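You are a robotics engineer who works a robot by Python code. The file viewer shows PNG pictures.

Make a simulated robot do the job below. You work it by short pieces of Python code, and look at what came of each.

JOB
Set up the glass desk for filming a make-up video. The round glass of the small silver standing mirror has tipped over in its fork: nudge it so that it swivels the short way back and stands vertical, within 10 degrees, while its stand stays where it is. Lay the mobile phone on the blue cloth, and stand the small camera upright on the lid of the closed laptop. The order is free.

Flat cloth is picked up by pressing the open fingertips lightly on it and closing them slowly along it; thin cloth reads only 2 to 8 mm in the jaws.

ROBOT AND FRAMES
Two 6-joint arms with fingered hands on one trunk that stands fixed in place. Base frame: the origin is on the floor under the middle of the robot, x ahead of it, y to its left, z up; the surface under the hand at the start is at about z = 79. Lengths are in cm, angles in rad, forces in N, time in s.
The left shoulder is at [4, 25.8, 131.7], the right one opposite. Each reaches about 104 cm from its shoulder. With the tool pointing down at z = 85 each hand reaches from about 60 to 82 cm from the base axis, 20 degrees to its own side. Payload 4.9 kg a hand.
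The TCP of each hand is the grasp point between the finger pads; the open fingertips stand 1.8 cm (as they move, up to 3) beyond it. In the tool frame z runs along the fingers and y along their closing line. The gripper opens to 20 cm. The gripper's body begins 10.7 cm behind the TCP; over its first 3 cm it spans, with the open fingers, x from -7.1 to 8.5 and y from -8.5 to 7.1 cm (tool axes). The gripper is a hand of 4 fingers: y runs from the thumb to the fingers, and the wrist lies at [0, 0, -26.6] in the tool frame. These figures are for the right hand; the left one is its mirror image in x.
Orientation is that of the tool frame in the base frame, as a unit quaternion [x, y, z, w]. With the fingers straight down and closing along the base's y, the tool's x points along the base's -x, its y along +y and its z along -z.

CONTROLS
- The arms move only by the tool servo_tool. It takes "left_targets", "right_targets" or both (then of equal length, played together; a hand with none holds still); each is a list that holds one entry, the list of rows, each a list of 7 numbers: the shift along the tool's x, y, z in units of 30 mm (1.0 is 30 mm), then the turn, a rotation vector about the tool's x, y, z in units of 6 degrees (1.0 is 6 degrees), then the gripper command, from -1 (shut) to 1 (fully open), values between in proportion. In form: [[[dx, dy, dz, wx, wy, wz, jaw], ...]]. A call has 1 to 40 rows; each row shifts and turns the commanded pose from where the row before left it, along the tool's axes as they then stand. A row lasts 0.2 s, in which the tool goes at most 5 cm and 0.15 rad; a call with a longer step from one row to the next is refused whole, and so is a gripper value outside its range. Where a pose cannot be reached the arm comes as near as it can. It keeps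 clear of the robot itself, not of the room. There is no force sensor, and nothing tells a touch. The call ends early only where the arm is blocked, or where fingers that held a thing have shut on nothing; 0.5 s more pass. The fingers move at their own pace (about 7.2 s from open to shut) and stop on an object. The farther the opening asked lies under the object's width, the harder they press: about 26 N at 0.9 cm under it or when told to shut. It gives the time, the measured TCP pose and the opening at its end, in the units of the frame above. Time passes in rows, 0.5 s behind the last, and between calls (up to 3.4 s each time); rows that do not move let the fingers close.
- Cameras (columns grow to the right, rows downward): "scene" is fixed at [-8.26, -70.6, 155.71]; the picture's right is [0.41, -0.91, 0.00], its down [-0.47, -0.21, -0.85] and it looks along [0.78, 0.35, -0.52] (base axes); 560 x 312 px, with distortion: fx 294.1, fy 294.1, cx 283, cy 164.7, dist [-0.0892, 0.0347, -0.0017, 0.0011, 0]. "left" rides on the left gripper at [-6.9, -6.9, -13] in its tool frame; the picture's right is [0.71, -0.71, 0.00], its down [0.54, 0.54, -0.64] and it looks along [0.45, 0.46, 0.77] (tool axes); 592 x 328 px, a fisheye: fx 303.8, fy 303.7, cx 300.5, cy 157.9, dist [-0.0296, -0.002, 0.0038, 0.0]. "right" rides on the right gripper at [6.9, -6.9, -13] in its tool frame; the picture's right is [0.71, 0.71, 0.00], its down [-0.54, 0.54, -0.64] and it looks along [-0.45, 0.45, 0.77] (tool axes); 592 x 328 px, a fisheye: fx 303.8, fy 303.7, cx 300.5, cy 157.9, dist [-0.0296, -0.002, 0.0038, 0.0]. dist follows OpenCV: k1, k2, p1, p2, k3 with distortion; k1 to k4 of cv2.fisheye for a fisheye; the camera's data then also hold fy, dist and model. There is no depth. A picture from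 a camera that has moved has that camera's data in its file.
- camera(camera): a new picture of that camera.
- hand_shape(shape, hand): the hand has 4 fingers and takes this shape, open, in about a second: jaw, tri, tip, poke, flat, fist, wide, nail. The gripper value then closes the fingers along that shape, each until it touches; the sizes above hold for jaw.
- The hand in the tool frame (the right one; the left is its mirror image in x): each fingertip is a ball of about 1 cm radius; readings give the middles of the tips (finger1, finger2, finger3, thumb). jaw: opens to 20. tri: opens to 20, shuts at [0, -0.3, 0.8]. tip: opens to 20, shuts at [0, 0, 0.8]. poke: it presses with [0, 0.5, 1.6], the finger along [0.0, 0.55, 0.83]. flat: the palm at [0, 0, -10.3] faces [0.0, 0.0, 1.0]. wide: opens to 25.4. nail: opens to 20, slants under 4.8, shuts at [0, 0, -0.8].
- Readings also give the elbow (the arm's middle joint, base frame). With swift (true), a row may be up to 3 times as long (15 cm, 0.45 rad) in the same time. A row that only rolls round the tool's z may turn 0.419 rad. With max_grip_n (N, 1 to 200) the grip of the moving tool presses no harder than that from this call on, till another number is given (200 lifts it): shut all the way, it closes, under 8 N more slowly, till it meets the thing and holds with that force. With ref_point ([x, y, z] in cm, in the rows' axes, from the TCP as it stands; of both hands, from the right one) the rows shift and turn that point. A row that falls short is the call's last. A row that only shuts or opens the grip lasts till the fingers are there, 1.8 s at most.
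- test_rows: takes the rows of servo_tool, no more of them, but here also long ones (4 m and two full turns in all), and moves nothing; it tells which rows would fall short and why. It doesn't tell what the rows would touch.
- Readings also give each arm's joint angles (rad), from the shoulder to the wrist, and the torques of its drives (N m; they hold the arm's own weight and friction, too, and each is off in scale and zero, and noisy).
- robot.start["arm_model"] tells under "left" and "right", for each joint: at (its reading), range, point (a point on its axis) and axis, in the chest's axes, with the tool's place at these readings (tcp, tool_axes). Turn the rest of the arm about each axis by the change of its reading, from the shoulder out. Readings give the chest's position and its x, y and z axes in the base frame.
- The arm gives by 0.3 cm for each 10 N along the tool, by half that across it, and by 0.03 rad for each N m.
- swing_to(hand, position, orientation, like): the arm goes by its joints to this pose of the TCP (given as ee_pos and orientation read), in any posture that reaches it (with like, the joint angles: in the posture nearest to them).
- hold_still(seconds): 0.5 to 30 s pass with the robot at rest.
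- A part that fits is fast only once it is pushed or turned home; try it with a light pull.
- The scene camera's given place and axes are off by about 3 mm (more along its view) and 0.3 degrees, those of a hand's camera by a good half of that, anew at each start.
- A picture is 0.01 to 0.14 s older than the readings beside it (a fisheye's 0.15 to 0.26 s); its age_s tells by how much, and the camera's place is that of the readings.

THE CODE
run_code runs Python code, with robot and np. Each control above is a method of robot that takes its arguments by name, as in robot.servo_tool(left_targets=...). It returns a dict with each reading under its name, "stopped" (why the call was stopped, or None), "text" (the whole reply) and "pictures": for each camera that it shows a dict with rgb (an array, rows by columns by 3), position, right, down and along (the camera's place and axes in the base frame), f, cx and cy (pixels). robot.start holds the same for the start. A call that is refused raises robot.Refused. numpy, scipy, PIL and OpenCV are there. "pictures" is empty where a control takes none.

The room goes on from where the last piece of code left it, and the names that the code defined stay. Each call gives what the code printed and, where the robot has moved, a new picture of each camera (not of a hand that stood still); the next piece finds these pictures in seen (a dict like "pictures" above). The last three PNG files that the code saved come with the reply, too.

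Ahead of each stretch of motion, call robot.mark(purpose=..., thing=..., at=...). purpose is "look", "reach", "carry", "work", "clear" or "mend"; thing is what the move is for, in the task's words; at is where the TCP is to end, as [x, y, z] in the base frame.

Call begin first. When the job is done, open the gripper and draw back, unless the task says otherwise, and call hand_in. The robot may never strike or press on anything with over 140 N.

Request:
begin()

```text
The code runs in /workdir/runs/start0.
time_s: 0.0
left_ee_pos: [73.61, -2.79, 122.15]
left_orientation: [0.196, 0.981, 0.0, 0.0]
left_grip_width: 19.98
left_shape: jaw
left_fingertips: [[-10.95, 0.06, 0.81], [-0.05, 10.96, 0.84], [10.95, 0.0, 0.78], [-0.02, -10.97, 0.82]]
left_joint angles: [1.634, -0.384, 0.0, 0.316, 2.155, 2.536, -2.583]
left_joint torques: [30.6, 1.3, -0.96, 11.57, -0.03, 0.35, -0.06]
left_elbow: [38.28, 11.8, 137.03]
right_ee_pos: [41.91, -47.72, 132.61]
right_orientation: [0.197, 0.98, 0.0, 0.0]
right_grip_width: 20.0
right_shape: jaw
right_fingertips: [[10.87, 0.01, 0.75], [0.03, 10.87, 0.73], [-10.88, 0.01, 0.79], [0.03, -10.97, 0.82]]
right_joint angles: [0.19, 2.307, 0.0, 1.848, -1.431, 1.913, 1.552]
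right_joint torques: [11.08, 18.45, 0.45, -6.75, -0.12, 0.4, 0.06]
right_elbow: [2.16, -53.3, 156.45]
chest position: [0.02, -0.0, 131.68]
chest axes: [[1.0, 0.0, 0.0], [0.0, 1.0, 0.0], [0.0, 0.0, 1.0]]
at 0 s; pictures: scene, right, left
```

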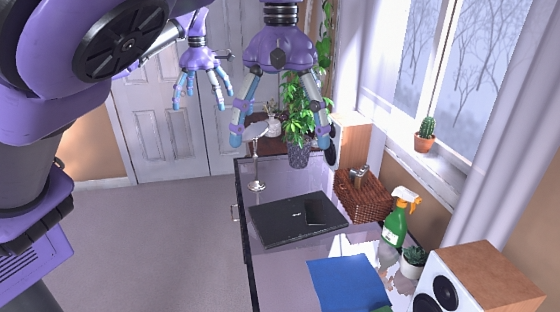

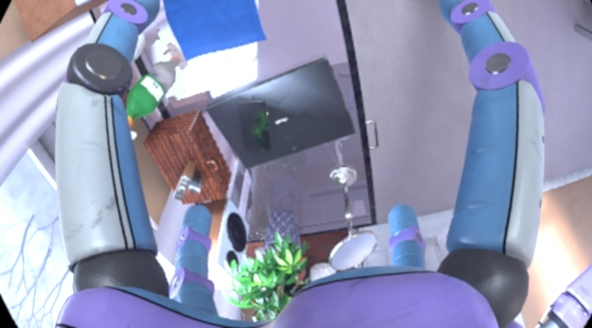

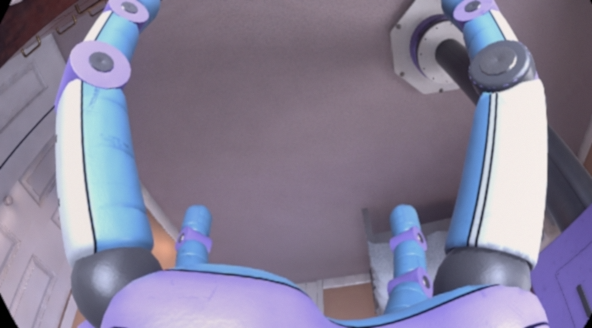

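```python
import numpy as np, cv2
from PIL import Image
S=robot.start
print(S.keys())
print(S['arm_model'])
for k,p in S['pictures'].items():
    print(k,{a:b for a,b in p.items() if a!='rgb'})
def up(p,name,box=None,s=3):
    im=Image.fromarray(p['rgb'] if isinstance(p,dict) else p)
    if box: im=im.crop(box)
    im=im.resize((int(im.width*s),int(im.height*s)),Image.BICUBIC)
    im.save(name)
up(S['pictures']['scene'],'scene.png',s=3)
up(S['pictures']['right'],'right.png',s=3)
up(S['pictures']['scene'],'scene_c.png',box=(220,100,440,312),s=6)
```

```text
dict_keys(['stopped', 'text', 'time_s', 'left_ee_pos', 'left_orientation', 'left_grip_width', 'left_shape', 'left_fingertips', 'left_joint angles', 'left_joint torques', 'left_elbow', 'right_ee_pos', 'right_orientation', 'right_grip_width', 'right_shape', 'right_fingertips', 'right_joint angles', 'right_joint torques', 'right_elbow', 'chest position', 'chest axes', 'pictures', 'arm_model'])
{'left': {'at': [1.63433, -0.38415, 0.0, 0.3159, 2.15601, 2.53579, -2.58396], 'range': [[-1.15192, 2.96706], [-0.40143, 2.56563], [0.0, 0.0], [0.03491, 2.51327], [-2.86234, 2.86234], [-2.86234, 2.86234], [-3.00197, 3.00197]], 'point': [[4.0, 18.16, 0.0], [4.0, 25.81, 0.0], [14.36, 21.61, 0.66], [38.32, 11.83, 5.47], [50.4, 6.91, 7.08], [73.66, -2.72, 16.98], [73.66, -2.73, 11.48]], 'axis': [[0.0, -1.0, 0.0], [-0.0636, 0.0, 0.998], [0.0, 0.0, 0.0], [-0.3739, -0.9271, -0.0238], [-0.8598, 0.3562, -0.366], [-0.5022, 0.7056, 0.4999], [0.0006, 0.0008, 1.0]], 'slides': [False, False, False, False, False, False, False], 'tcp': [73.65, -2.75, -9.59], 'tool_axes': [[-0.9234, 0.3839, 0.0002], [0.3839, 0.9234, -0.001], [-0.0006, -0.0008, -1.0]]}, 'right': {'at': [0.19042, 2.30698, 0.0, 1.84778, -1.43169, 1.9134, 1.5523], 'range': [[-1.15192, 2.96706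], [-0.40143, 2.56563], [0.0, 0.0], [0.03491, 2.51327], [-2.86234, 2.86234], [-2.86234, 2.86234], [-3.00197, 3.00197]], 'point': [[4.0, -18.17, 0.0], [4.0, -25.81, 0.0], [2.58, -34.11, 7.38], [2.47, -53.47, 25.22], [15.42, -53.22, 27.49], [41.91, -47.74, 27.54], [41.91, -47.74, 22.04]], 'axis': [[0.0, -1.0, 0.0], [-0.9819, 0.0, -0.1893], [0.0, 0.0, 0.0], [-0.1403, 0.6715, 0.7277], [0.9792, 0.2027, 0.0018], [0.3475, 0.7932, -0.5], [0.0, 0.0002, -1.0]], 'slides': [False, False, False, False, False, False, False], 'tcp': [41.91, -47.73, 0.97], 'tool_axes': [[-0.9232, 0.3843, 0.0], [0.3843, 0.9232, 0.0002], [0.0, 0.0002, -1.0]]}}
scene {'position': array([ -8.26, -70.6 , 155.71]), 'right': array([ 0.4135, -0.9105,  0.    ]), 'down': array([-0.4729, -0.2148, -0.8545]), 'along': array([ 0.7781,  0.3534, -0.5194]), 'f': 294.1, 'cx': 283.0, 'cy': 164.7, 'fy': 294.1, 'dist': array([-0.0892,  0.0347, -0.0017,  0.0011,  0.    ]), 'model': 'radial', 'age_s': 0.099}
right {'position': array([ 32.87, -51.47, 145.59]), 'right': array([-0.3818,  0.9243,  0.0026]), 'down': array([0.7093, 0.2912, 0.6419]), 'along': array([ 0.5926,  0.247 , -0.7668]), 'f': 303.8, 'cx': 300.5, 'cy': 157.9, 'fy': 303.7, 'dist': array([-0.0296, -0.002 ,  0.0038,  0.    ]), 'model': 'fisheye', 'age_s': 0.182}
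left {'position': array([ 77.2 , -11.77, 135.18]), 'right': array([-9.244e-01, -3.814e-01,  1.000e-04]), 'down': array([-0.2919,  0.7075,  0.6436]), 'along': array([-0.2454,  0.595 , -0.7654]), 'f': 303.8, 'cx': 300.5, 'cy': 157.9, 'fy': 303.7, 'dist': array([-0.0296, -0.002 ,  0.0038,  0.    ]), 'model': 'fisheye', 'age_s': 0.251}
at 0 s; pictures: scene.png, right.png, scene_c.png
```

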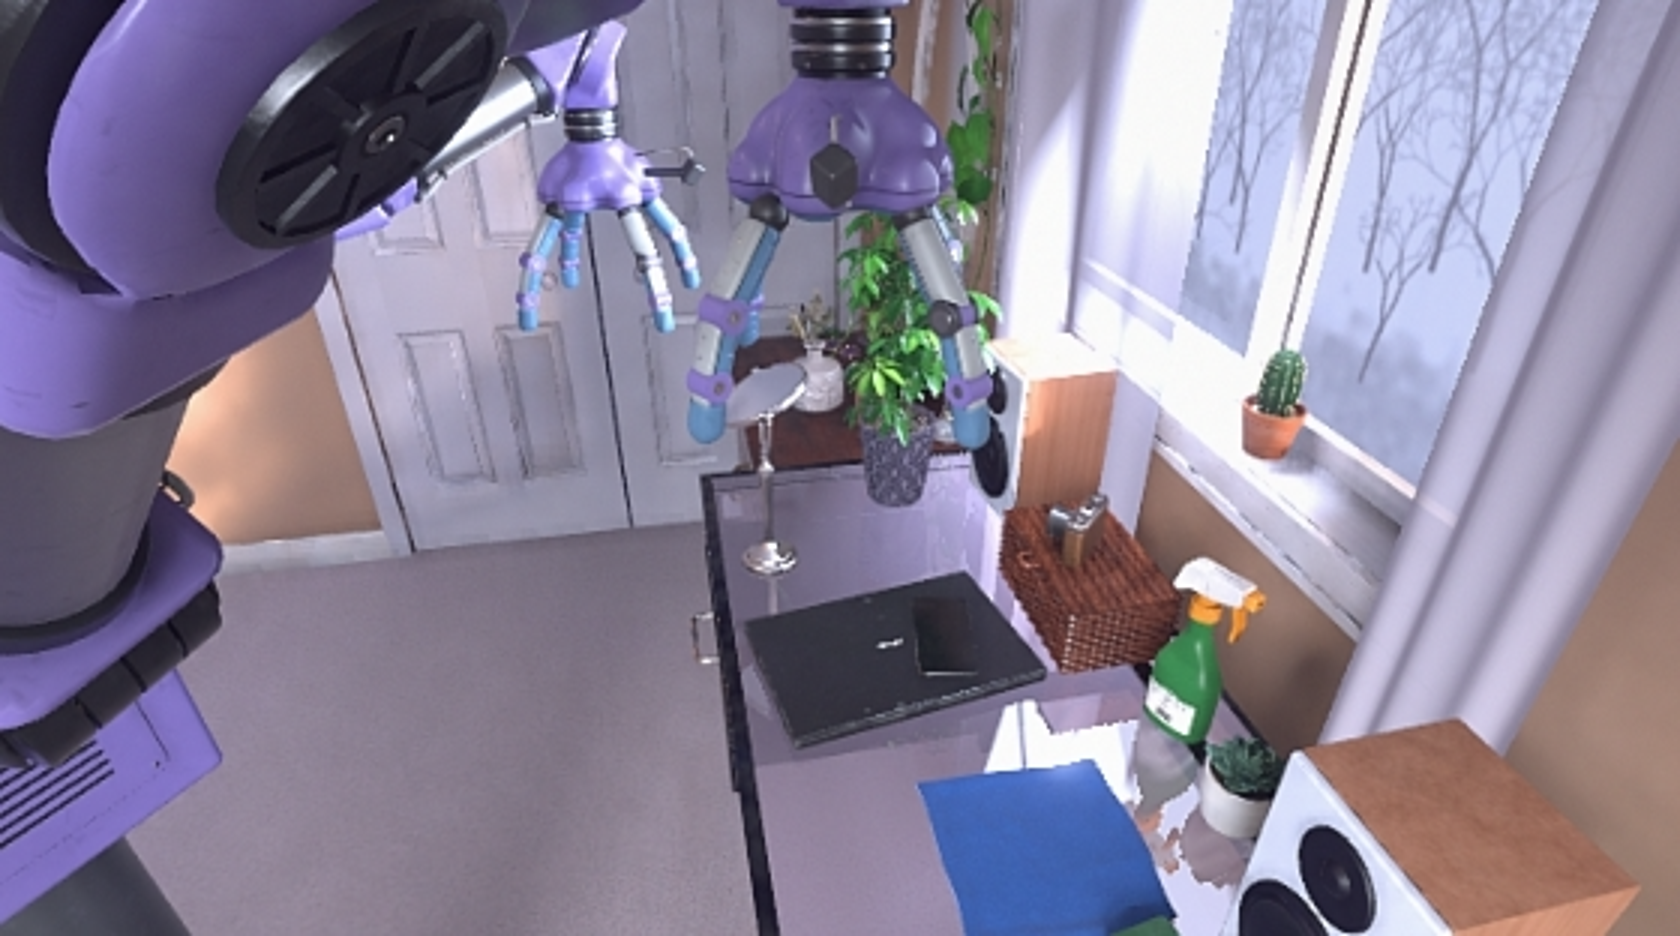

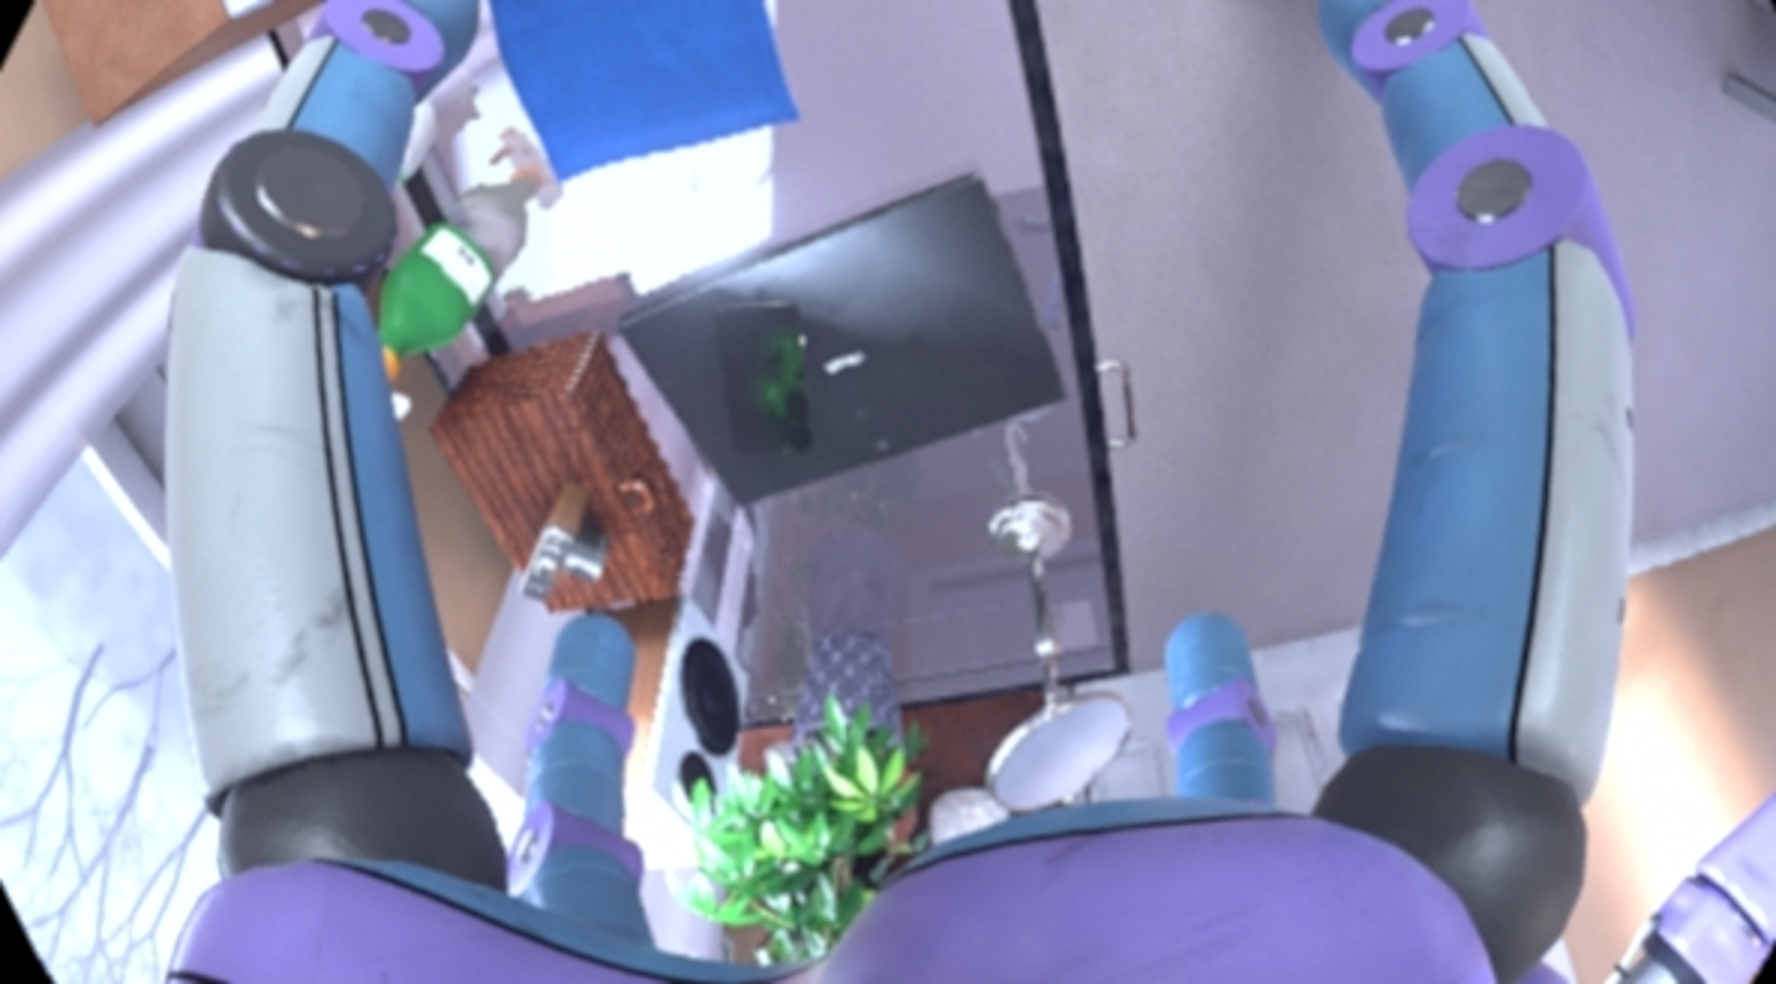

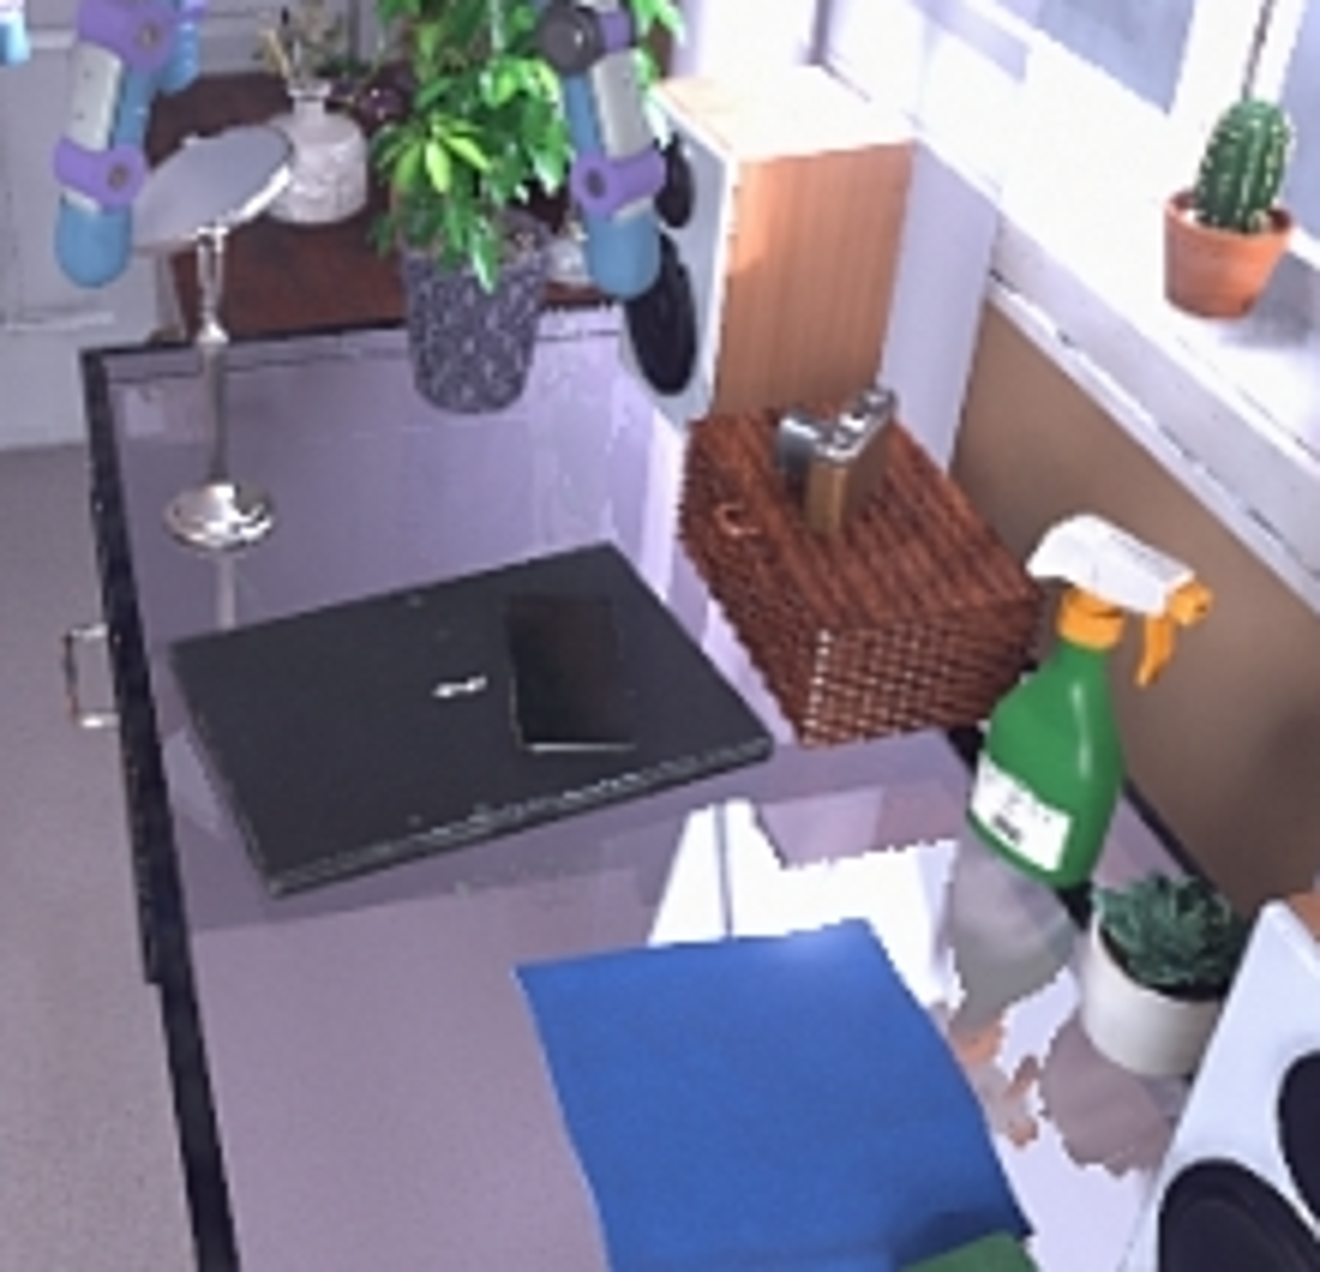

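```python
from scipy.spatial.transform import Rotation as Rot
from scipy.optimize import least_squares
np.set_printoptions(precision=2,suppress=True)
def Kof(p): return np.array([[p['f'],0,p['cx']],[0,p['fy'],p['cy']],[0,0,1]])
def Rof(p): return np.array([p['right'],p['down'],p['along']]).T
def ray(p,uv):
    a=np.array(uv,float).reshape(-1,1,2)
    if p['model']=='fisheye': n=cv2.fisheye.undistortPoints(a,Kof(p),np.array(p['dist'],float))
    else: n=cv2.undistortPoints(a,Kof(p),np.array(p['dist'],float))
    n=n.reshape(-1,2)
    d=np.c_[n,np.ones(len(n))]@Rof(p).T
    d/=np.linalg.norm(d,axis=1)[:,None]
    return d[0] if np.ndim(uv)==1 else d
def proj(p,X):
    X=np.array(X,float)
    Y=(X.reshape(-1,3)-p['position'])@Rof(p)
    if p['model']=='fisheye':
        r=np.hypot(Y[:,0],Y[:,1]); th=np.arctan2(r,Y[:,2]); k=p['dist']
        td=th*(1+k[0]*th**2+k[1]*th**4+k[2]*th**6+k[3]*th**8)
        uv=np.c_[p['f']*td*Y[:,0]/r+p['cx'],p['fy']*td*Y[:,1]/r+p['cy']]
    else:
        uv=cv2.projectPoints(Y.reshape(-1,1,3),np.zeros(3),np.zeros(3),Kof(p),np.array(p['dist'],float))[0].reshape(-1,2)
    return uv[0] if X.ndim==1 else uv
def onz(p,uv,z):
    d=ray(p,uv); o=np.array(p['position'])
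    if d.ndim==1: return o+d*(z-o[2])/d[2]
    return o+d*((z-o[2])/d[:,2])[:,None]
def tri(*obs):
    A=np.zeros((3,3));b=np.zeros(3)
    for p,uv in obs:
        d=ray(p,uv);M=np.eye(3)-np.outer(d,d);A+=M;b+=M@p['position']
    X=np.linalg.solve(A,b)
    return X,[np.round(proj(p,X)-np.array(uv),1) for p,uv in obs]
sc0=S['pictures']['scene'];r0=S['pictures']['right'];l0=S['pictures']['left']
def sC(x,y): return (220+(x+.5)/6-.5,100+(y+.5)/6-.5)
def r3(x,y): return ((x+.5)/3-.5,(y+.5)/3-.5)
pairs={'lapNL':((275,878),(975,177)),'lapFL':((170,648),(1063,398)),'lapFR':((610,543),(745,503)),'lapNR':((772,738),(620,328)),
'logo':((460,687),(844,362)),'clothFL':((515,968),(799,119)),'clothFR':((866,920),(560,181)),'mbase':((219,515),(1030,524)),'mknob':((211,335),(1046,645)),
'phNL':((525,745),(797,308)),'phNR':((634,742),(718,310)),'phFL':((505,597),(810,450)),'phFR':((612,597),(735,452)),'mirc':((208,188),(1060,752)),'basketNL':((822,632),(570,388)),'basketNR':((1040,595),(432,432)),
'camNtop':((828,455),(553,533)),'camFtop':((880,395),(535,595)),'camNbot':((825,532),(578,487))}
for k,(a,b) in pairs.items():
    X,e=tri((sc0,sC(*a)),(r0,r3(*b)));print(k,X,e)
def avg(cam,n=8):
    ps=[robot.camera(camera=cam)['pictures'][cam] for i in range(n)]
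    p=dict(ps[-1]);p['rgb']=np.mean([q['rgb'] for q in ps],0).round().astype(np.uint8);
    return p
scA=avg('scene');rA=avg('right')
print(np.abs(scA['rgb'].astype(int)-sc0['rgb']).mean())
up(scA,'a.png',box=(225,110,285,200),s=12)
up(rA,'b.png',box=(315,155,395,280),s=9)
up(scA,'c.png',box=(325,150,405,230),s=12)
```

```text
lapNL [ 53.92 -36.19  80.11] [array([1.2, 0. ]), array([1.8, 0. ])]
lapFL [ 70.5  -19.57  78.78] [array([1. , 0.2]), array([1.5, 0.2])]
lapFR [ 92.49 -43.13  80.19] [array([ 0.1, -0.1]), array([ 0.2, -0.1])]
lapNR [ 77.56 -58.95  79.77] [array([ 0.6, -0.3]), array([ 0.8, -0.3])]
logo [ 73.42 -39.53  80.35] [array([ 0.9, -0.1]), array([ 1.4, -0.2])]
clothFL [ 55.19 -50.29  78.02] [array([ 0.9, -0.1]), array([ 1.3, -0.2])]
clothFR [ 66.5  -67.41  78.14] [array([ 0.6, -0.3]), array([ 0.9, -0.3])]
mbase [ 85.29 -15.27  79.05] [array([0.9, 0.1]), array([1.4, 0.1])]
mknob [ 86.46 -14.73  93.79] [array([0.9, 0.2]), array([1.4, 0.2])]
phNL [ 69.99 -45.12  80.29] [array([ 0.5, -0.1]), array([ 0.8, -0.1])]
phNR [ 72.12 -51.34  81.08] [array([ 0.2, -0.1]), array([ 0.4, -0.1])]
phFL [ 83.16 -39.06  80.71] [array([ 1.2, -0.3]), array([ 1.9, -0.4])]
phFR [ 86.11 -45.6   80.69] [array([ 0.8, -0.3]), array([ 1.2, -0.4])]
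mirc [ 87.08 -14.57 104.98] [array([0.5, 0.2]), array([0.8, 0.2])]
basketNL [ 78.79 -60.77  88.08] [array([ 0.7, -0.4]), array([ 1.1, -0.5])]
basketNR [ 88.04 -72.58  88.12] [array([ 0.7, -0.6]), array([ 1. , -0.7])]
camNtop [ 87.05 -58.53  95.64] [array([ 1.3, -1. ]), array([ 2. , -1.4])]
camFtop [ 97.56 -59.7   94.26] [array([ 0.5, -0.4]), array([ 0.8, -0.6])]
camNbot [ 89.53 -58.52  87.74] [array([ 0.3, -0.2]), array([ 0.5, -0.3])]
0.6164644383394383
at 0 s; pictures: a.png, b.png, c.png
```

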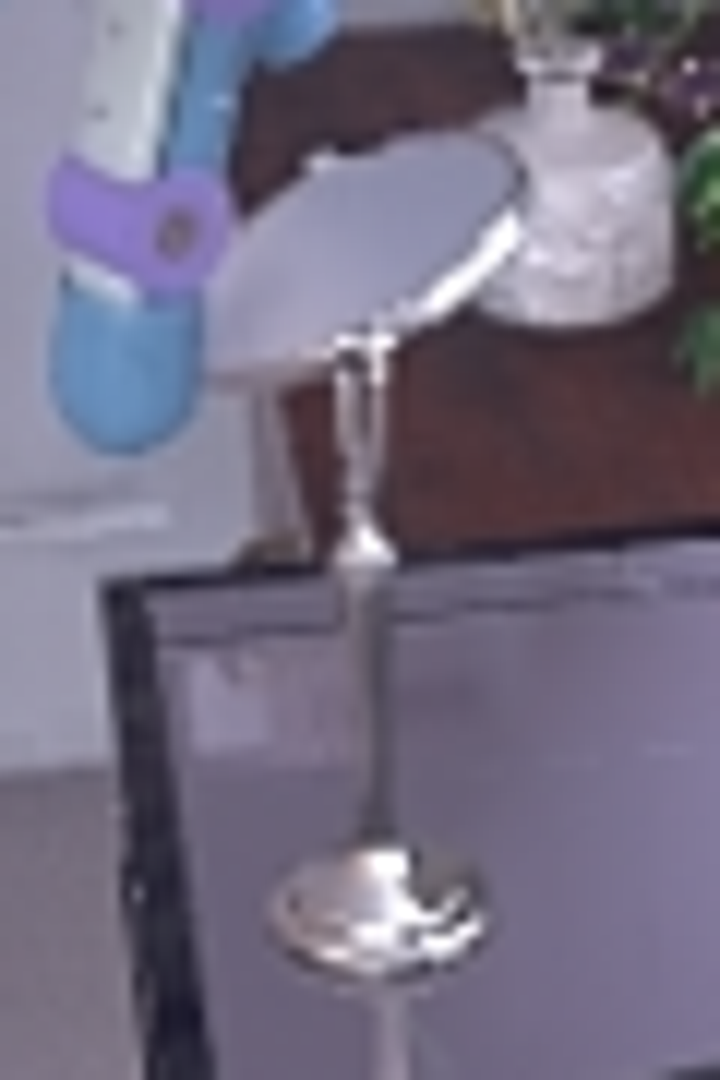

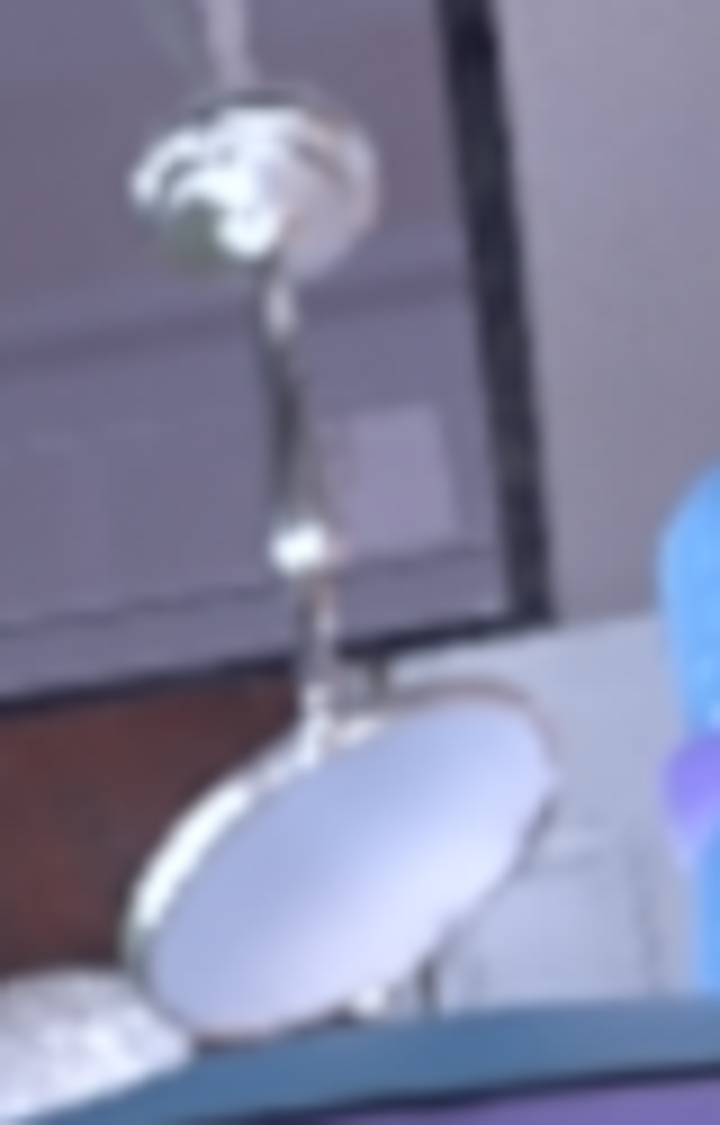

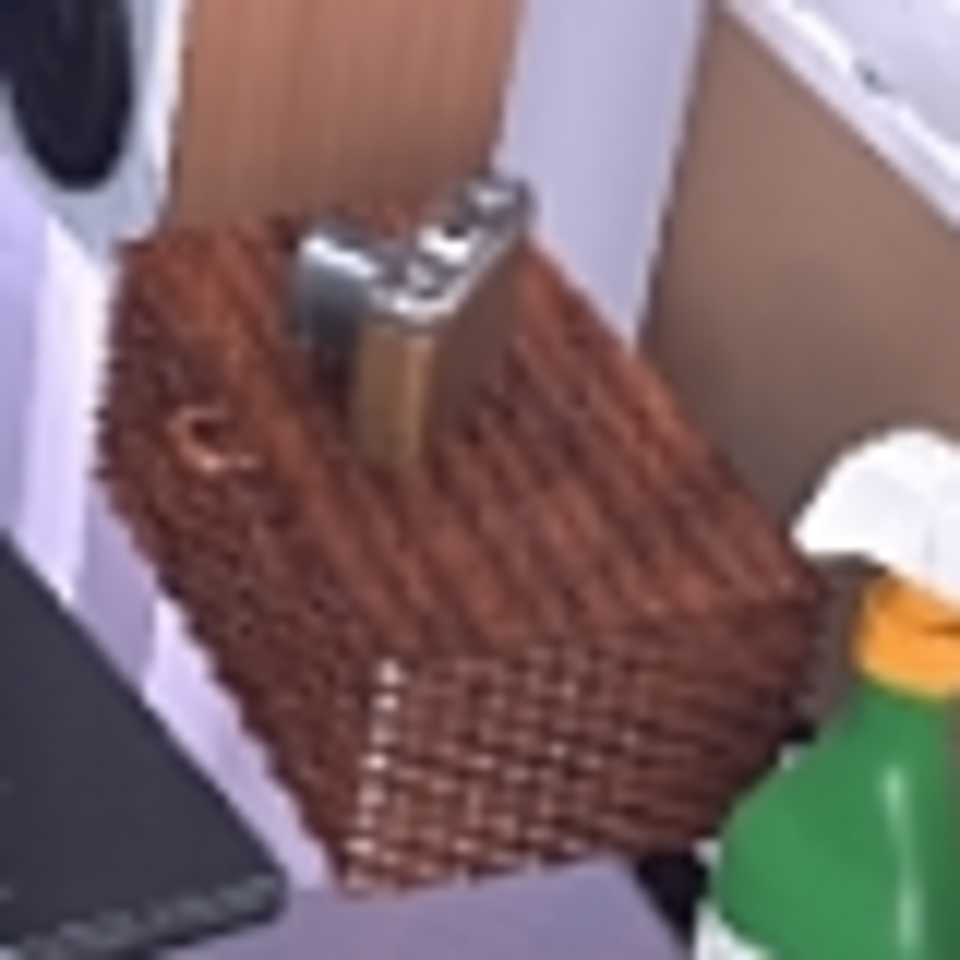

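```python
def topview(p,z,x0,x1,y0,y1,s=10,name=None,grid=10):
    # picture: up=+x, left=+y
    xs=np.arange(x1,x0,-1/s);ys=np.arange(y1,y0,-1/s)
    X,Y=np.meshgrid(xs,ys,indexing='ij')
    uv=proj(p,np.c_[X.ravel(),Y.ravel(),np.full(X.size,z)]).astype(np.float32)
    im=cv2.remap(p['rgb'],uv[:,0].reshape(X.shape),uv[:,1].reshape(X.shape),cv2.INTER_CUBIC)
    im=np.ascontiguousarray(im)
    if grid:
      ov=im.copy()
      for x in range(int(np.ceil(x0/grid)*grid),int(x1),grid):
        r=int(round((x1-x)*s));cv2.line(ov,(0,r),(im.shape[1],r),(255,255,0),1);cv2.putText(im,str(x),(2,r-2),0,.5,(255,0,0),1);cv2.putText(ov,str(x),(2,r-2),0,.5,(255,0,0),1)
      for y in range(int(np.ceil(y0/grid)*grid),int(y1),grid):
        c=int(round((y1-y)*s));cv2.line(ov,(c,0),(c,im.shape[0]),(255,255,0),1);cv2.putText(im,str(y),(c+2,14),0,.5,(255,0,0),1);cv2.putText(ov,str(y),(c+2,14),0,.5,(255,0,0),1)
      im=cv2.addWeighted(im,.7,ov,.3,0)
    if name: Image.fromarray(im).save(name)
    return im
a=topview(scA,80.2,25,115,-90,0,8);b=topview(rA,80.2,25,115,-90,0,8)
Image.fromarray(np.hstack([a,b])).save('a.png')
def cr(box,s): return lambda x,y:(box[0]+(x+.5)/s-.5,box[1]+(y+.5)/s-.5)
fa=cr((225,110),12);fb=cr((315,155),9)
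print('near pivot',tri((scA,fa(362,343)),(rA,fb(317,722))))
print('far pivot',tri((scA,fa(322,160)),(rA,fb(370,1003))))
ea=[fa(*q) for q in [(240,222),(290,182),(380,145),(450,130),(505,148),(522,185),(490,235),(440,280),(390,315),(320,345),(250,365),(210,362)]]
eb=[fb(*q) for q in [(480,700),(535,725),(553,780),(520,855),(450,925),(380,975),(290,1020),(210,1032),(155,1005),(143,955),(190,875),(260,805),(340,755),(420,715)]]
def circ(c,az,tilt,r,n=360,off=0):
    a=np.array([np.cos(az),np.sin(az),0]);h=np.array([np.sin(az),-np.cos(az),0])
    u=h*np.cos(tilt)+np.array([0,0,1])*np.sin(tilt)
    nn=np.cross(u,a)
    t=np.linspace(0,2*np.pi,n)
    return c+off*nn+r*(np.outer(np.cos(t),a)+np.outer(np.sin(t),u))
def res(v):
    C=circ(v[:3],v[3],v[4],v[5],3000);o=[]
    for p,e in((scA,ea),(rA,eb)):
        uv=proj(p,C)
        o+=[np.min(np.linalg.norm(uv-q,axis=1)) for q in e]
    return o
f=least_squares(res,[87,-14.6,105,.6,.45,7.5],diff_step=1e-3);print(f.x,np.degrees(f.x[3:5]),np.array(f.fun))
AM=S['arm_model'];CH=np.array(S['chest position'])
def fk(h,q,allp=False):
    m=AM[h];R=np.eye(3);t=np.zeros(3);pts=[]
    for i in range(7):
        p=np.array(m['point'][i]);pts.append(R@p+t+CH)
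        ax=np.array(m['axis'][i])
        if np.linalg.norm(ax)<.5: continue
        Ri=Rot.from_rotvec(ax/np.linalg.norm(ax)*(q[i]-m['at'][i])).as_matrix()
        t=R@(p-Ri@p)+t;R=R@Ri
    P=R@np.array(m['tcp'])+t+CH;T=R@np.array(m['tool_axes']).T
    return (P,T,np.array(pts)) if allp else (P,T)
def ik(h,P,T,q0):
    m=AM[h];idx=[0,1,3,4,5,6];rg=np.array(m['range'])[idx]
    def r(v):
        q=np.zeros(7);q[idx]=v;p,t=fk(h,q)
        return np.r_[p-P,30*Rot.from_matrix(t@T.T).as_rotvec()]
    f=least_squares(r,np.clip(np.array(q0)[idx],rg[:,0]+1e-4,rg[:,1]-1e-4),bounds=(rg[:,0],rg[:,1]))
    q=np.zeros(7);q[idx]=f.x
    return q,np.linalg.norm(f.fun)
print(fk('left',S['left_joint angles']))
```

```text
near pivot (array([ 81.31, -18.4 , 104.98]), [array([1.4, 0.3]), array([2.3, 0.4])])
far pivot (array([ 94.89,  -8.89, 104.41]), [array([0.8, 0.3]), array([1.3, 0.4])])
[ 86.29 -14.99 105.98   0.57   0.43   6.49] [32.73 24.37] [1.2  1.35 0.65 0.27 1.07 0.68 0.55 0.42 0.15 0.19 0.32 0.58 0.54 0.54
 0.21 0.1  0.58 0.65 0.21 0.02 0.27 0.85 0.14 0.04 0.44 0.07]
(array([ 73.68,  -2.72, 122.07]), array([[-0.92,  0.38, -0.  ],
       [ 0.38,  0.92, -0.  ],
       [ 0.  , -0.  , -1.  ]]))
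at 0 s; pictures: a.png
```

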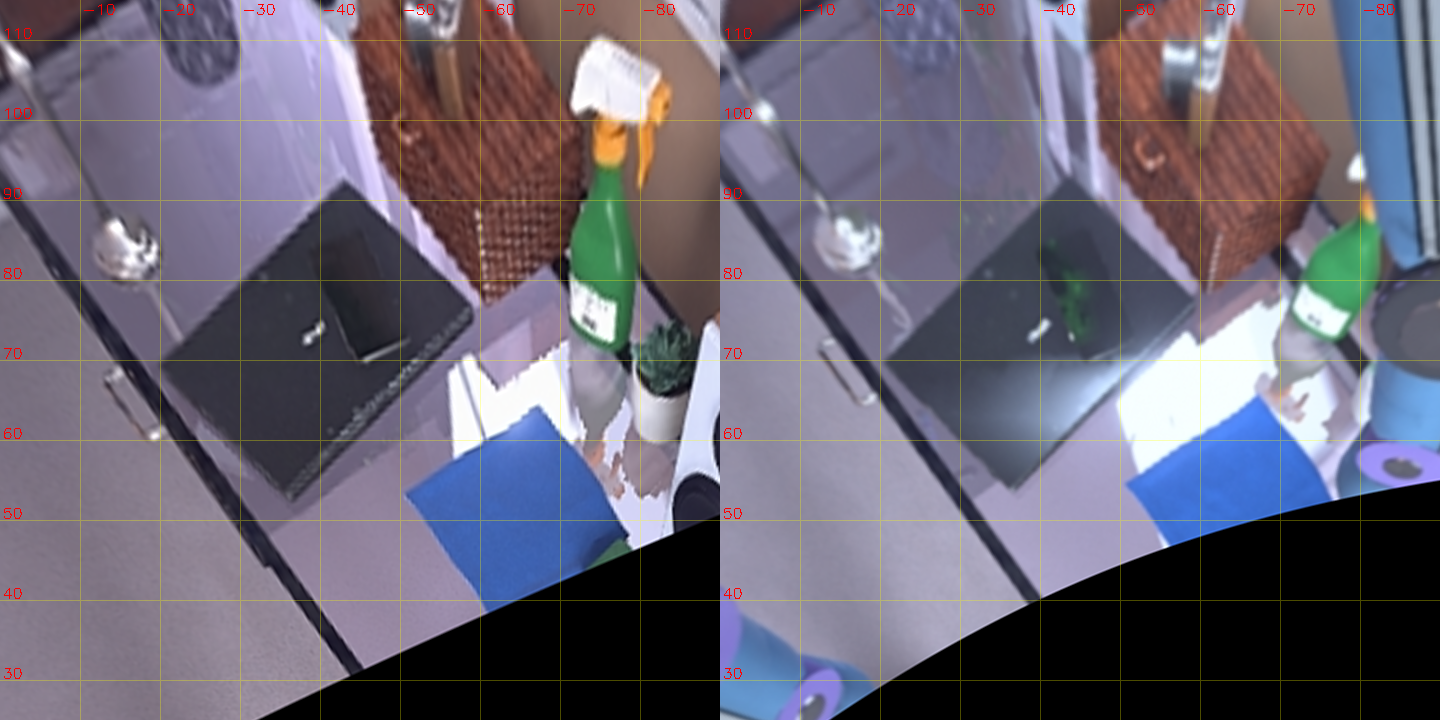

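```python
from scipy.spatial.transform import Slerp
from scipy.interpolate import CubicSpline, PchipInterpolator
last=dict(S)
def pose(h,r=None):
    r=r or last
    return np.array(r[h+'_ee_pos'],float),Rot.from_quat(r[h+'_orientation']).as_matrix()
def frame(az,lean,roll=0):
    # fingers down, leaning outward (toward azimuth az) by lean; tool x points back toward the robot
    az,lean,roll=np.radians([az,lean,roll])
    h=np.array([np.cos(az),np.sin(az),0]);y=np.array([-np.sin(az),np.cos(az),0])
    z=h*np.sin(lean)-np.array([0,0,1])*np.cos(lean)
    return np.c_[np.cross(y,z),y,z]@Rot.from_rotvec([0,0,roll]).as_matrix()
def gv(w): return float(np.clip(w/10-1,-1,1))
def torows(P0,T0,poses,ws):
    rows=[]
    for (P,T),w in zip(poses,ws):
        d=T0.T@(P-P0)/3;rv=np.degrees(Rot.from_matrix(T0.T@T).as_rotvec())/6
        rows.append([*map(float,d),*map(float,rv),gv(w)]);P0,T0=P,T
    return rows
def path(P0,T0,wps,v=3.0,wv=0.1,nmin=2):
    Ps=np.array([P0]+[np.array(w[0],float) for w in wps]);Rs=Rot.from_matrix([T0]+[w[1] for w in wps])
    seg=[max(np.linalg.norm(Ps[i+1]-Ps[i])/v,(Rs[i].inv()*Rs[i+1]).magnitude()/wv,1e-3) for i in range(len(wps))]
    s=np.r_[0,np.cumsum(seg)];n=max(nmin,int(np.ceil(s[-1]))+2)
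    k=np.arange(n);sp=np.minimum(1,np.minimum(k+1,n-k)/3);u=np.minimum(np.cumsum(sp)/sp.sum()*s[-1],s[-1])
    cs=PchipInterpolator(s,Ps);sl=Slerp(s,Rs)
    return [(cs(t),sl(t).as_matrix()) for t in u]
def show(r,h):
    print(h,'t',r['time_s'],'stop',r['stopped'],'pos',r[h+'_ee_pos'],'q',r[h+'_orientation'],'w',r[h+'_grip_width'])
    print('  tips',r[h+'_fingertips'],'\n  joints',r[h+'_joint angles'],'tq',r[h+'_joint torques'])
    P,T=pose(h,r);print('  tipsW',(np.array(r[h+'_fingertips'])@T.T+P).round(2).tolist())
def send(h,rows,**kw):
    r=robot.servo_tool(**{h+'_targets':[rows]},**kw);last.update(r);show(r,h);return r
def move(h,wps,w,v=3.0,wv=.1,test=False,start=None,**kw):
    P0,T0=start or pose(h);ps=path(P0,T0,wps,v,wv);rows=torows(P0,T0,ps,[w]*len(ps))
    if test:
        print(len(rows),robot.test_rows(**{h+'_targets':[rows]})['text']);return
    return send(h,rows,**kw)
q=np.array(S['right_joint angles'])
for P,T in [([55,-47.5,120],frame(0,4)),([66,-47.5,107],frame(15,7)),([76,-46,93],frame(23,9)),([77.5,-45.4,83],frame(23,9)),([77.5,-45.4,82],frame(23,9))]:
    q,e=ik('right',np.array(P),T,q);print(q,e)
move('right',[([66,-47.5,107],frame(15,7)),([76,-46,93],frame(23,9)),([77.5,-45.4,82],frame(23,9))],10,test=True)
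for lean in (30,40,45,50,55,60):
    for P in ([89,-59,94],[91,-59.3,94],[92.5,-59.5,94]):
        qq,e=ik('right',np.array(P),frame(-8,lean),q);print(lean,P,qq,round(e,2))
```

```text
[-0.28  2.48  0.    1.7  -1.07  1.32  1.29] 1.6010662248917287e-14
[-0.69  2.57  0.    1.47 -0.69  0.95  0.93] 2.146666421045744
[-1.03  2.57  0.    1.27 -0.15  0.67  0.44] 9.16927978021087
[-1.15  2.57  0.    1.29  0.09  0.5   0.3 ] 12.53606178603414
[-1.15  2.57  0.    1.31  0.09  0.48  0.3 ] 12.905024167942171
24 right hand would fall short: row 11, 12, 13, 14, 15, 16, 17, 18, 19, 20, 21, 22, 24 (row 11: joint 2 at its end (1 is at the shoulder); short by 1.9 cm and 0.035 rad; another posture of the arm reaches the last pose)
right fingertips at the last pose, as now bent (base frame): [[67.7, -49.5, 79.6], [73.3, -35.2, 81.3], [87.5, -41.0, 82.9], [81.9, -55.3, 81.2]]
30 [89, -59, 94] [-1.15  2.57  0.    1.05  0.19  0.37  0.76] 10.03
30 [91, -59.3, 94] [-1.15  2.57  0.    1.04  0.23  0.36  0.73] 11.69
30 [92.5, -59.5, 94] [-1.15  2.57  0.    1.03  0.25  0.36  0.71] 12.94
40 [89, -59, 94] [-1.15  2.57  0.    1.11  0.71  0.21  0.32] 8.42
40 [91, -59.3, 94] [-1.15  2.57  0.    1.1   0.72  0.22  0.31] 10.1
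40 [92.5, -59.5, 94] [-1.15  2.57  0.    1.09  0.74  0.23  0.29] 11.37
45 [89, -59, 94] [-1.15  2.57  0.    1.14  1.25  0.17 -0.2 ] 7.91
45 [91, -59.3, 94] [-1.15  2.57  0.    1.13  1.2   0.19 -0.15] 9.58
45 [92.5, -59.5, 94] [-1.15  2.57  0.    1.11  1.18  0.19 -0.13] 10.85
50 [89, -59, 94] [-1.15  2.57  0.    1.18  1.82  0.2  -0.78] 7.64
50 [91, -59.3, 94] [-1.15  2.57  0.    1.16  1.73  0.2  -0.69] 9.29
50 [92.5, -59.5, 94] [-1.15  2.57  0.    1.14  1.67  0.2  -0.63] 10.53
55 [89, -59, 94] [-1.15  2.57  0.    1.21  2.17  0.27 -1.16] 7.64
55 [91, -59.3, 94] [-1.15  2.57  0.    1.19  2.08  0.26 -1.07] 9.23
55 [92.5, -59.5, 94] [-1.15  2.57  0.    1.17  2.02  0.26 -1.01] 10.45
60 [89, -59, 94] [-1.15  2.57  0.    1.24  2.34  0.35 -1.38] 7.91
60 [91, -59.3, 94] [-1.15  2.57  0.    1.22  2.28  0.34 -1.3 ] 9.42
60 [92.5, -59.5, 94] [-1.15  2.57  0.    1.2   2.23  0.33 -1.25] 10.59
at 0 s; pictures: scene
```

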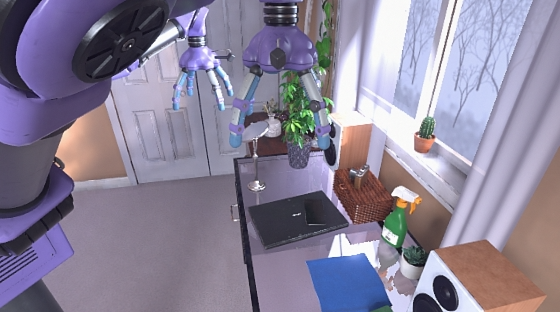

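```python
rng=np.random.default_rng(0)
def allik(h,P,T,n=40):
    rg=np.array(AM[h]['range']);out=[]
    for i in range(n):
        q,e=ik(h,np.array(P,float),T,rng.uniform(rg[:,0],rg[:,1]))
        if e<.05 and not any(np.abs(q-o).max()<.05 for o in out): out.append(q)
    return out
for nm,P,T in [('start',*pose('right')),('mid',[66,-47.5,107],frame(15,7)),('phone',[77.5,-45.4,83],frame(23,9)),('phone12',[77.5,-45.4,83],frame(23,12)),('cloth',[52,-64,81],frame(23,9)),('cam45',[91,-59.3,94],frame(-8,45)),('cam55',[92.5,-59.3,94],frame(-8,55)),('camplace',[73,-39,86],frame(-8,50))]:
    print(nm)
    for q in allik('right',P,T): print('  ',q,'elbow',fk('right',q,True)[2][3])
```

```text
start
   [ 0.19  2.31  0.    1.85 -1.43  1.91  1.56] elbow [  2.48 -53.5  156.86]
mid
phone
   [ 0.98  0.29  0.    0.52  0.76 -1.67 -1.73] elbow [ 35.51 -36.58 114.47]
phone12
   [ 0.91  0.31  0.    0.64  0.83 -1.68 -1.72] elbow [ 34.01 -37.2  112.34]
cloth
   [ 0.1   0.94  0.    1.35 -2.63  1.7   0.47] elbow [  9.55 -56.01 110.22]
   [-1.11  2.2   0.    1.35  2.83 -0.58 -2.32] elbow [ 25.13 -56.02 138.39]
   [-1.11  2.2   0.    1.35 -0.6   0.58  0.52] elbow [ 25.13 -56.02 138.39]
   [ 0.1   0.94  0.    1.35  1.54 -1.7  -1.64] elbow [  9.55 -56.02 110.22]
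cam45
   [ 1.18  0.41  0.    0.21  0.66 -0.79 -1.8 ] elbow [ 36.9  -40.79 121.79]
   [ 1.23  0.41  0.    0.13  0.66 -0.75 -1.84] elbow [ 37.34 -40.74 123.28]
   [ 1.25  0.41  0.    0.09 -2.86  0.73  0.9 ] elbow [ 37.53 -40.72 124.04]
cam55
   [ 1.02  0.42  0.    0.4   0.77 -0.64 -1.89] elbow [ 34.87 -40.91 116.72]
   [ 1.02  0.42  0.    0.4  -2.7   0.64  0.93] elbow [ 34.87 -40.91 116.72]
camplace
   [ 0.17  0.28  0.    1.64  0.43 -1.11 -1.08] elbow [ 13.41 -35.99  96.87]
at 0 s; pictures: none, as the robot has not moved
```

```python
q0=np.array(S['right_joint angles']);qp=np.array([0.98,0.29,0,0.52,0.76,-1.67,-1.73])
for P,T in [([72,-47,98],frame(23,12)),([66,-48,98],frame(23,12)),([74,-46,100],frame(23,10)),([60,-50,100],frame(23,20))]:
    q1,e=ik('right',np.array(P),T,qp);print(P,q1,e)
    for t in np.linspace(0,1,11):
        p,R,pts=fk('right',q0+(q1-q0)*t,True);print('   ',round(t,1),'tcp',p,'z',R[:,2],'wrist',pts[5],'elbow',pts[3])
for nm,uv,z in [('deskFL',sC(82,352),78),('deskL',sC(200,1260),78),('deskback',sC(1200,870),78),('deskback2',sC(975,735),78),('pot',sC(475,385),78),('spray',sC(1035,850),78),('succ',sC(1150,1030),78),('spk',sC(700,430),78)]:
    print(nm,onz(scA,uv,z))
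```

```text
[72, -47, 98] [ 0.79  0.44  0.    1.19  1.3  -2.3  -1.26] 1.647743038820196e-13
    0.0 tcp [ 41.93 -47.71 132.63] z [-0.  0. -1.] wrist [ 41.94 -47.73 159.2 ] elbow [  2.5  -53.47 156.9 ]
    0.1 tcp [ 51.49 -44.77 135.47] z [ 0.38  0.32 -0.87] wrist [ 41.4  -53.25 158.54] elbow [  2.38 -57.64 151.36]
    0.2 tcp [ 59.69 -44.23 143.51] z [ 0.69  0.53 -0.49] wrist [ 41.34 -58.34 156.54] elbow [  3.11 -60.71 145.27]
    0.3 tcp [ 65.03 -49.47 153.14] z [ 0.87  0.5  -0.01] wrist [ 41.96 -62.65 153.34] elbow [  4.73 -62.56 138.92]
    0.4 tcp [ 67.63 -60.49 158.7 ] z [0.91 0.2  0.36] wrist [ 43.42 -65.84 149.16] elbow [  7.18 -63.13 132.64]
    0.5 tcp [ 69.   -73.4  155.93] z [ 0.87 -0.22  0.44] wrist [ 45.8  -67.62 144.33] elbow [ 10.37 -62.39 126.71]
    0.6 tcp [ 70.6  -82.36 144.59] z [ 0.81 -0.55  0.2 ] wrist [ 49.08 -67.72 139.23] elbow [ 14.13 -60.39 121.4 ]
    0.7 tcp [ 72.67 -83.03 128.54] z [ 0.74 -0.64 -0.22] wrist [ 53.12 -65.98 134.27] elbow [ 18.25 -57.17 116.94]
    0.8 tcp [ 74.17 -74.92 113.29] z [ 0.62 -0.48 -0.62] wrist [ 57.68 -62.28 129.85] elbow [ 22.49 -52.87 113.51]
    0.9 tcp [ 73.93 -61.37 102.85] z [ 0.43 -0.18 -0.88] wrist [ 62.42 -56.64 126.32] elbow [ 26.59 -47.62 111.22]
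    1.0 tcp [ 72. -47.  98.] z [ 0.19  0.08 -0.98] wrist [ 66.92 -49.16 123.99] elbow [ 30.26 -41.61 110.11]
[66, -48, 98] [ 0.61  0.56  0.    1.44  1.53 -2.4  -1.1 ] 4.476189761745147e-14
    0.0 tcp [ 41.93 -47.71 132.63] z [-0.  0. -1.] wrist [ 41.94 -47.73 159.2 ] elbow [  2.5  -53.47 156.9 ]
    0.1 tcp [ 51.08 -43.47 134.36] z [ 0.35  0.33 -0.88] wrist [ 41.78 -52.22 157.66] elbow [  2.64 -57.4  151.76]
    0.2 tcp [ 59.19 -41.35 141.42] z [ 0.65  0.56 -0.52] wrist [ 42.01 -56.21 155.21] elbow [  3.36 -60.38 146.11]
    0.3 tcp [ 64.96 -45.01 150.47] z [ 0.84  0.54 -0.06] wrist [ 42.73 -59.49 151.95] elbow [  4.69 -62.3  140.16]
    0.4 tcp [ 68.34 -54.75 155.95] z [0.92 0.27 0.3 ] wrist [ 43.99 -61.88 148.05] elbow [  6.6  -63.1  134.12]
    0.5 tcp [ 70.23 -66.81 153.56] z [ 0.92 -0.14  0.37] wrist [ 45.82 -63.18 143.72] elbow [  9.03 -62.78 128.24]
    0.6 tcp [ 71.47 -75.52 142.93] z [ 0.88 -0.46  0.14] wrist [ 48.19 -63.27 139.18] elbow [ 11.88 -61.32 122.71]
    0.7 tcp [ 72.05 -76.74 127.74] z [ 0.79 -0.55 -0.26] wrist [ 51.03 -62.05 134.69] elbow [ 15.03 -58.79 117.74]
    0.8 tcp [ 71.34 -70.21 113.26] z [ 0.64 -0.41 -0.65] wrist [ 54.22 -59.45 130.5 ] elbow [ 18.35 -55.25 113.48]
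    0.9 tcp [ 69.01 -59.23 103.17] z [ 0.43 -0.14 -0.89] wrist [ 57.58 -55.47 126.86] elbow [ 21.66 -50.82 110.07]
    1.0 tcp [ 66. -48.  98.] z [ 0.19  0.08 -0.98] wrist [ 60.92 -50.16 123.99] elbow [ 24.8  -45.62 107.61]
[74, -46, 100] [ 0.9   0.38  0.    1.08  1.23 -2.35 -1.26] 7.152305295102511e-14
    0.0 tcp [ 41.93 -47.71 132.63] z [-0.  0. -1.] wrist [ 41.94 -47.73 159.2 ] elbow [  2.5  -53.47 156.9 ]
    0.1 tcp [ 51.81 -45.32 136.2 ] z [ 0.4   0.32 -0.86] wrist [ 41.14 -53.73 159.04] elbow [  2.21 -57.75 151.17]
    0.2 tcp [ 60.02 -45.61 145.05] z [ 0.72  0.52 -0.46] wrist [ 40.85 -59.31 157.32] elbow [  2.94 -60.85 144.88]
    0.3 tcp [ 64.93 -51.86 155.22] z [0.89 0.46 0.04] wrist [ 41.36 -64.07 154.19] elbow [  4.73 -62.66 138.38]
    0.4 tcp [ 66.9  -63.82 160.71] z [0.9  0.14 0.4 ] wrist [ 42.9  -67.6  149.95] elbow [  7.51 -63.11 132.04]
    0.5 tcp [ 67.87 -77.19 157.28] z [ 0.84 -0.29  0.46] wrist [ 45.59 -69.51 145.  ] elbow [ 11.15 -62.18 126.19]
    0.6 tcp [ 69.65 -85.86 145.12] z [ 0.76 -0.62  0.2 ] wrist [ 49.39 -69.51 139.82] elbow [ 15.44 -59.9  121.15]
    0.7 tcp [ 72.47 -85.52 128.62] z [ 0.69 -0.68 -0.24] wrist [ 54.1  -67.38 134.91] elbow [ 20.09 -56.37 117.14]
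    0.8 tcp [ 74.93 -76.06 113.58] z [ 0.58 -0.49 -0.65] wrist [ 59.4  -63.02 130.75] elbow [ 24.81 -51.7  114.34]
    0.9 tcp [ 75.46 -61.24 103.88] z [ 0.4  -0.18 -0.9 ] wrist [ 64.81 -56.44 127.74] elbow [ 29.26 -46.08 112.83]
    1.0 tcp [ 74. -46. 100.] z [ 0.16  0.07 -0.98] wrist [ 69.76 -47.81 126.17] elbow [ 33.1  -39.72 112.59]
[60, -50, 100] [ 0.32  0.92  0.    1.71  1.72 -2.01 -1.16] 2.4087859288844786e-14
    0.0 tcp [ 41.93 -47.71 132.63] z [-0.  0. -1.] wrist [ 41.94 -47.73 159.2 ] elbow [  2.5  -53.47 156.9 ]
    0.1 tcp [ 49.45 -42.07 132.76] z [ 0.27  0.33 -0.91] wrist [ 42.27 -50.72 156.83] elbow [  3.   -56.68 152.89]
    0.2 tcp [ 56.57 -37.82 137.44] z [ 0.52  0.58 -0.62] wrist [ 42.76 -53.3  154.04] elbow [  3.68 -59.29 148.5 ]
    0.3 tcp [ 62.61 -38.18 144.54] z [ 0.72  0.65 -0.24] wrist [ 43.41 -55.43 150.88] elbow [  4.56 -61.25 143.82]
    0.4 tcp [ 67.31 -44.13 150.  ] z [0.87 0.48 0.1 ] wrist [ 44.22 -57.02 147.42] elbow [  5.6  -62.53 138.94]
    0.5 tcp [ 70.61 -53.56 150.01] z [0.96 0.17 0.24] wrist [ 45.18 -58.05 143.74] elbow [  6.8  -63.1  133.97]
    0.6 tcp [ 72.36 -62.35 143.16] z [ 0.98 -0.15  0.12] wrist [ 46.28 -58.45 139.91] elbow [  8.14 -62.95 129.01]
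    0.7 tcp [ 72.24 -66.62 131.19] z [ 0.93 -0.32 -0.18] wrist [ 47.51 -58.22 136.03] elbow [  9.59 -62.08 124.15]
    0.8 tcp [ 69.93 -64.81 117.88] z [ 0.79 -0.28 -0.54] wrist [ 48.83 -57.32 132.18] elbow [ 11.11 -60.52 119.49]
    0.9 tcp [ 65.56 -58.25 106.91] z [ 0.58 -0.09 -0.81] wrist [ 50.22 -55.76 128.46] elbow [ 12.68 -58.28 115.12]
    1.0 tcp [ 60. -50. 100.] z [ 0.31  0.13 -0.94] wrist [ 51.64 -53.55 124.97] elbow [ 14.24 -55.42 111.13]
deskFL [103.24   8.97  78.  ]
deskL [ 32.28 -42.76  78.  ]
deskback [ 78.19 -84.89  78.  ]
deskback2 [ 84.91 -70.57  78.  ]
pot [112.34 -24.67  78.  ]
spray [ 75.97 -75.5   78.  ]
succ [ 64.72 -83.05  78.  ]
spk [113.32 -44.14  78.  ]
at 0 s; pictures: none, as the robot has not moved
```

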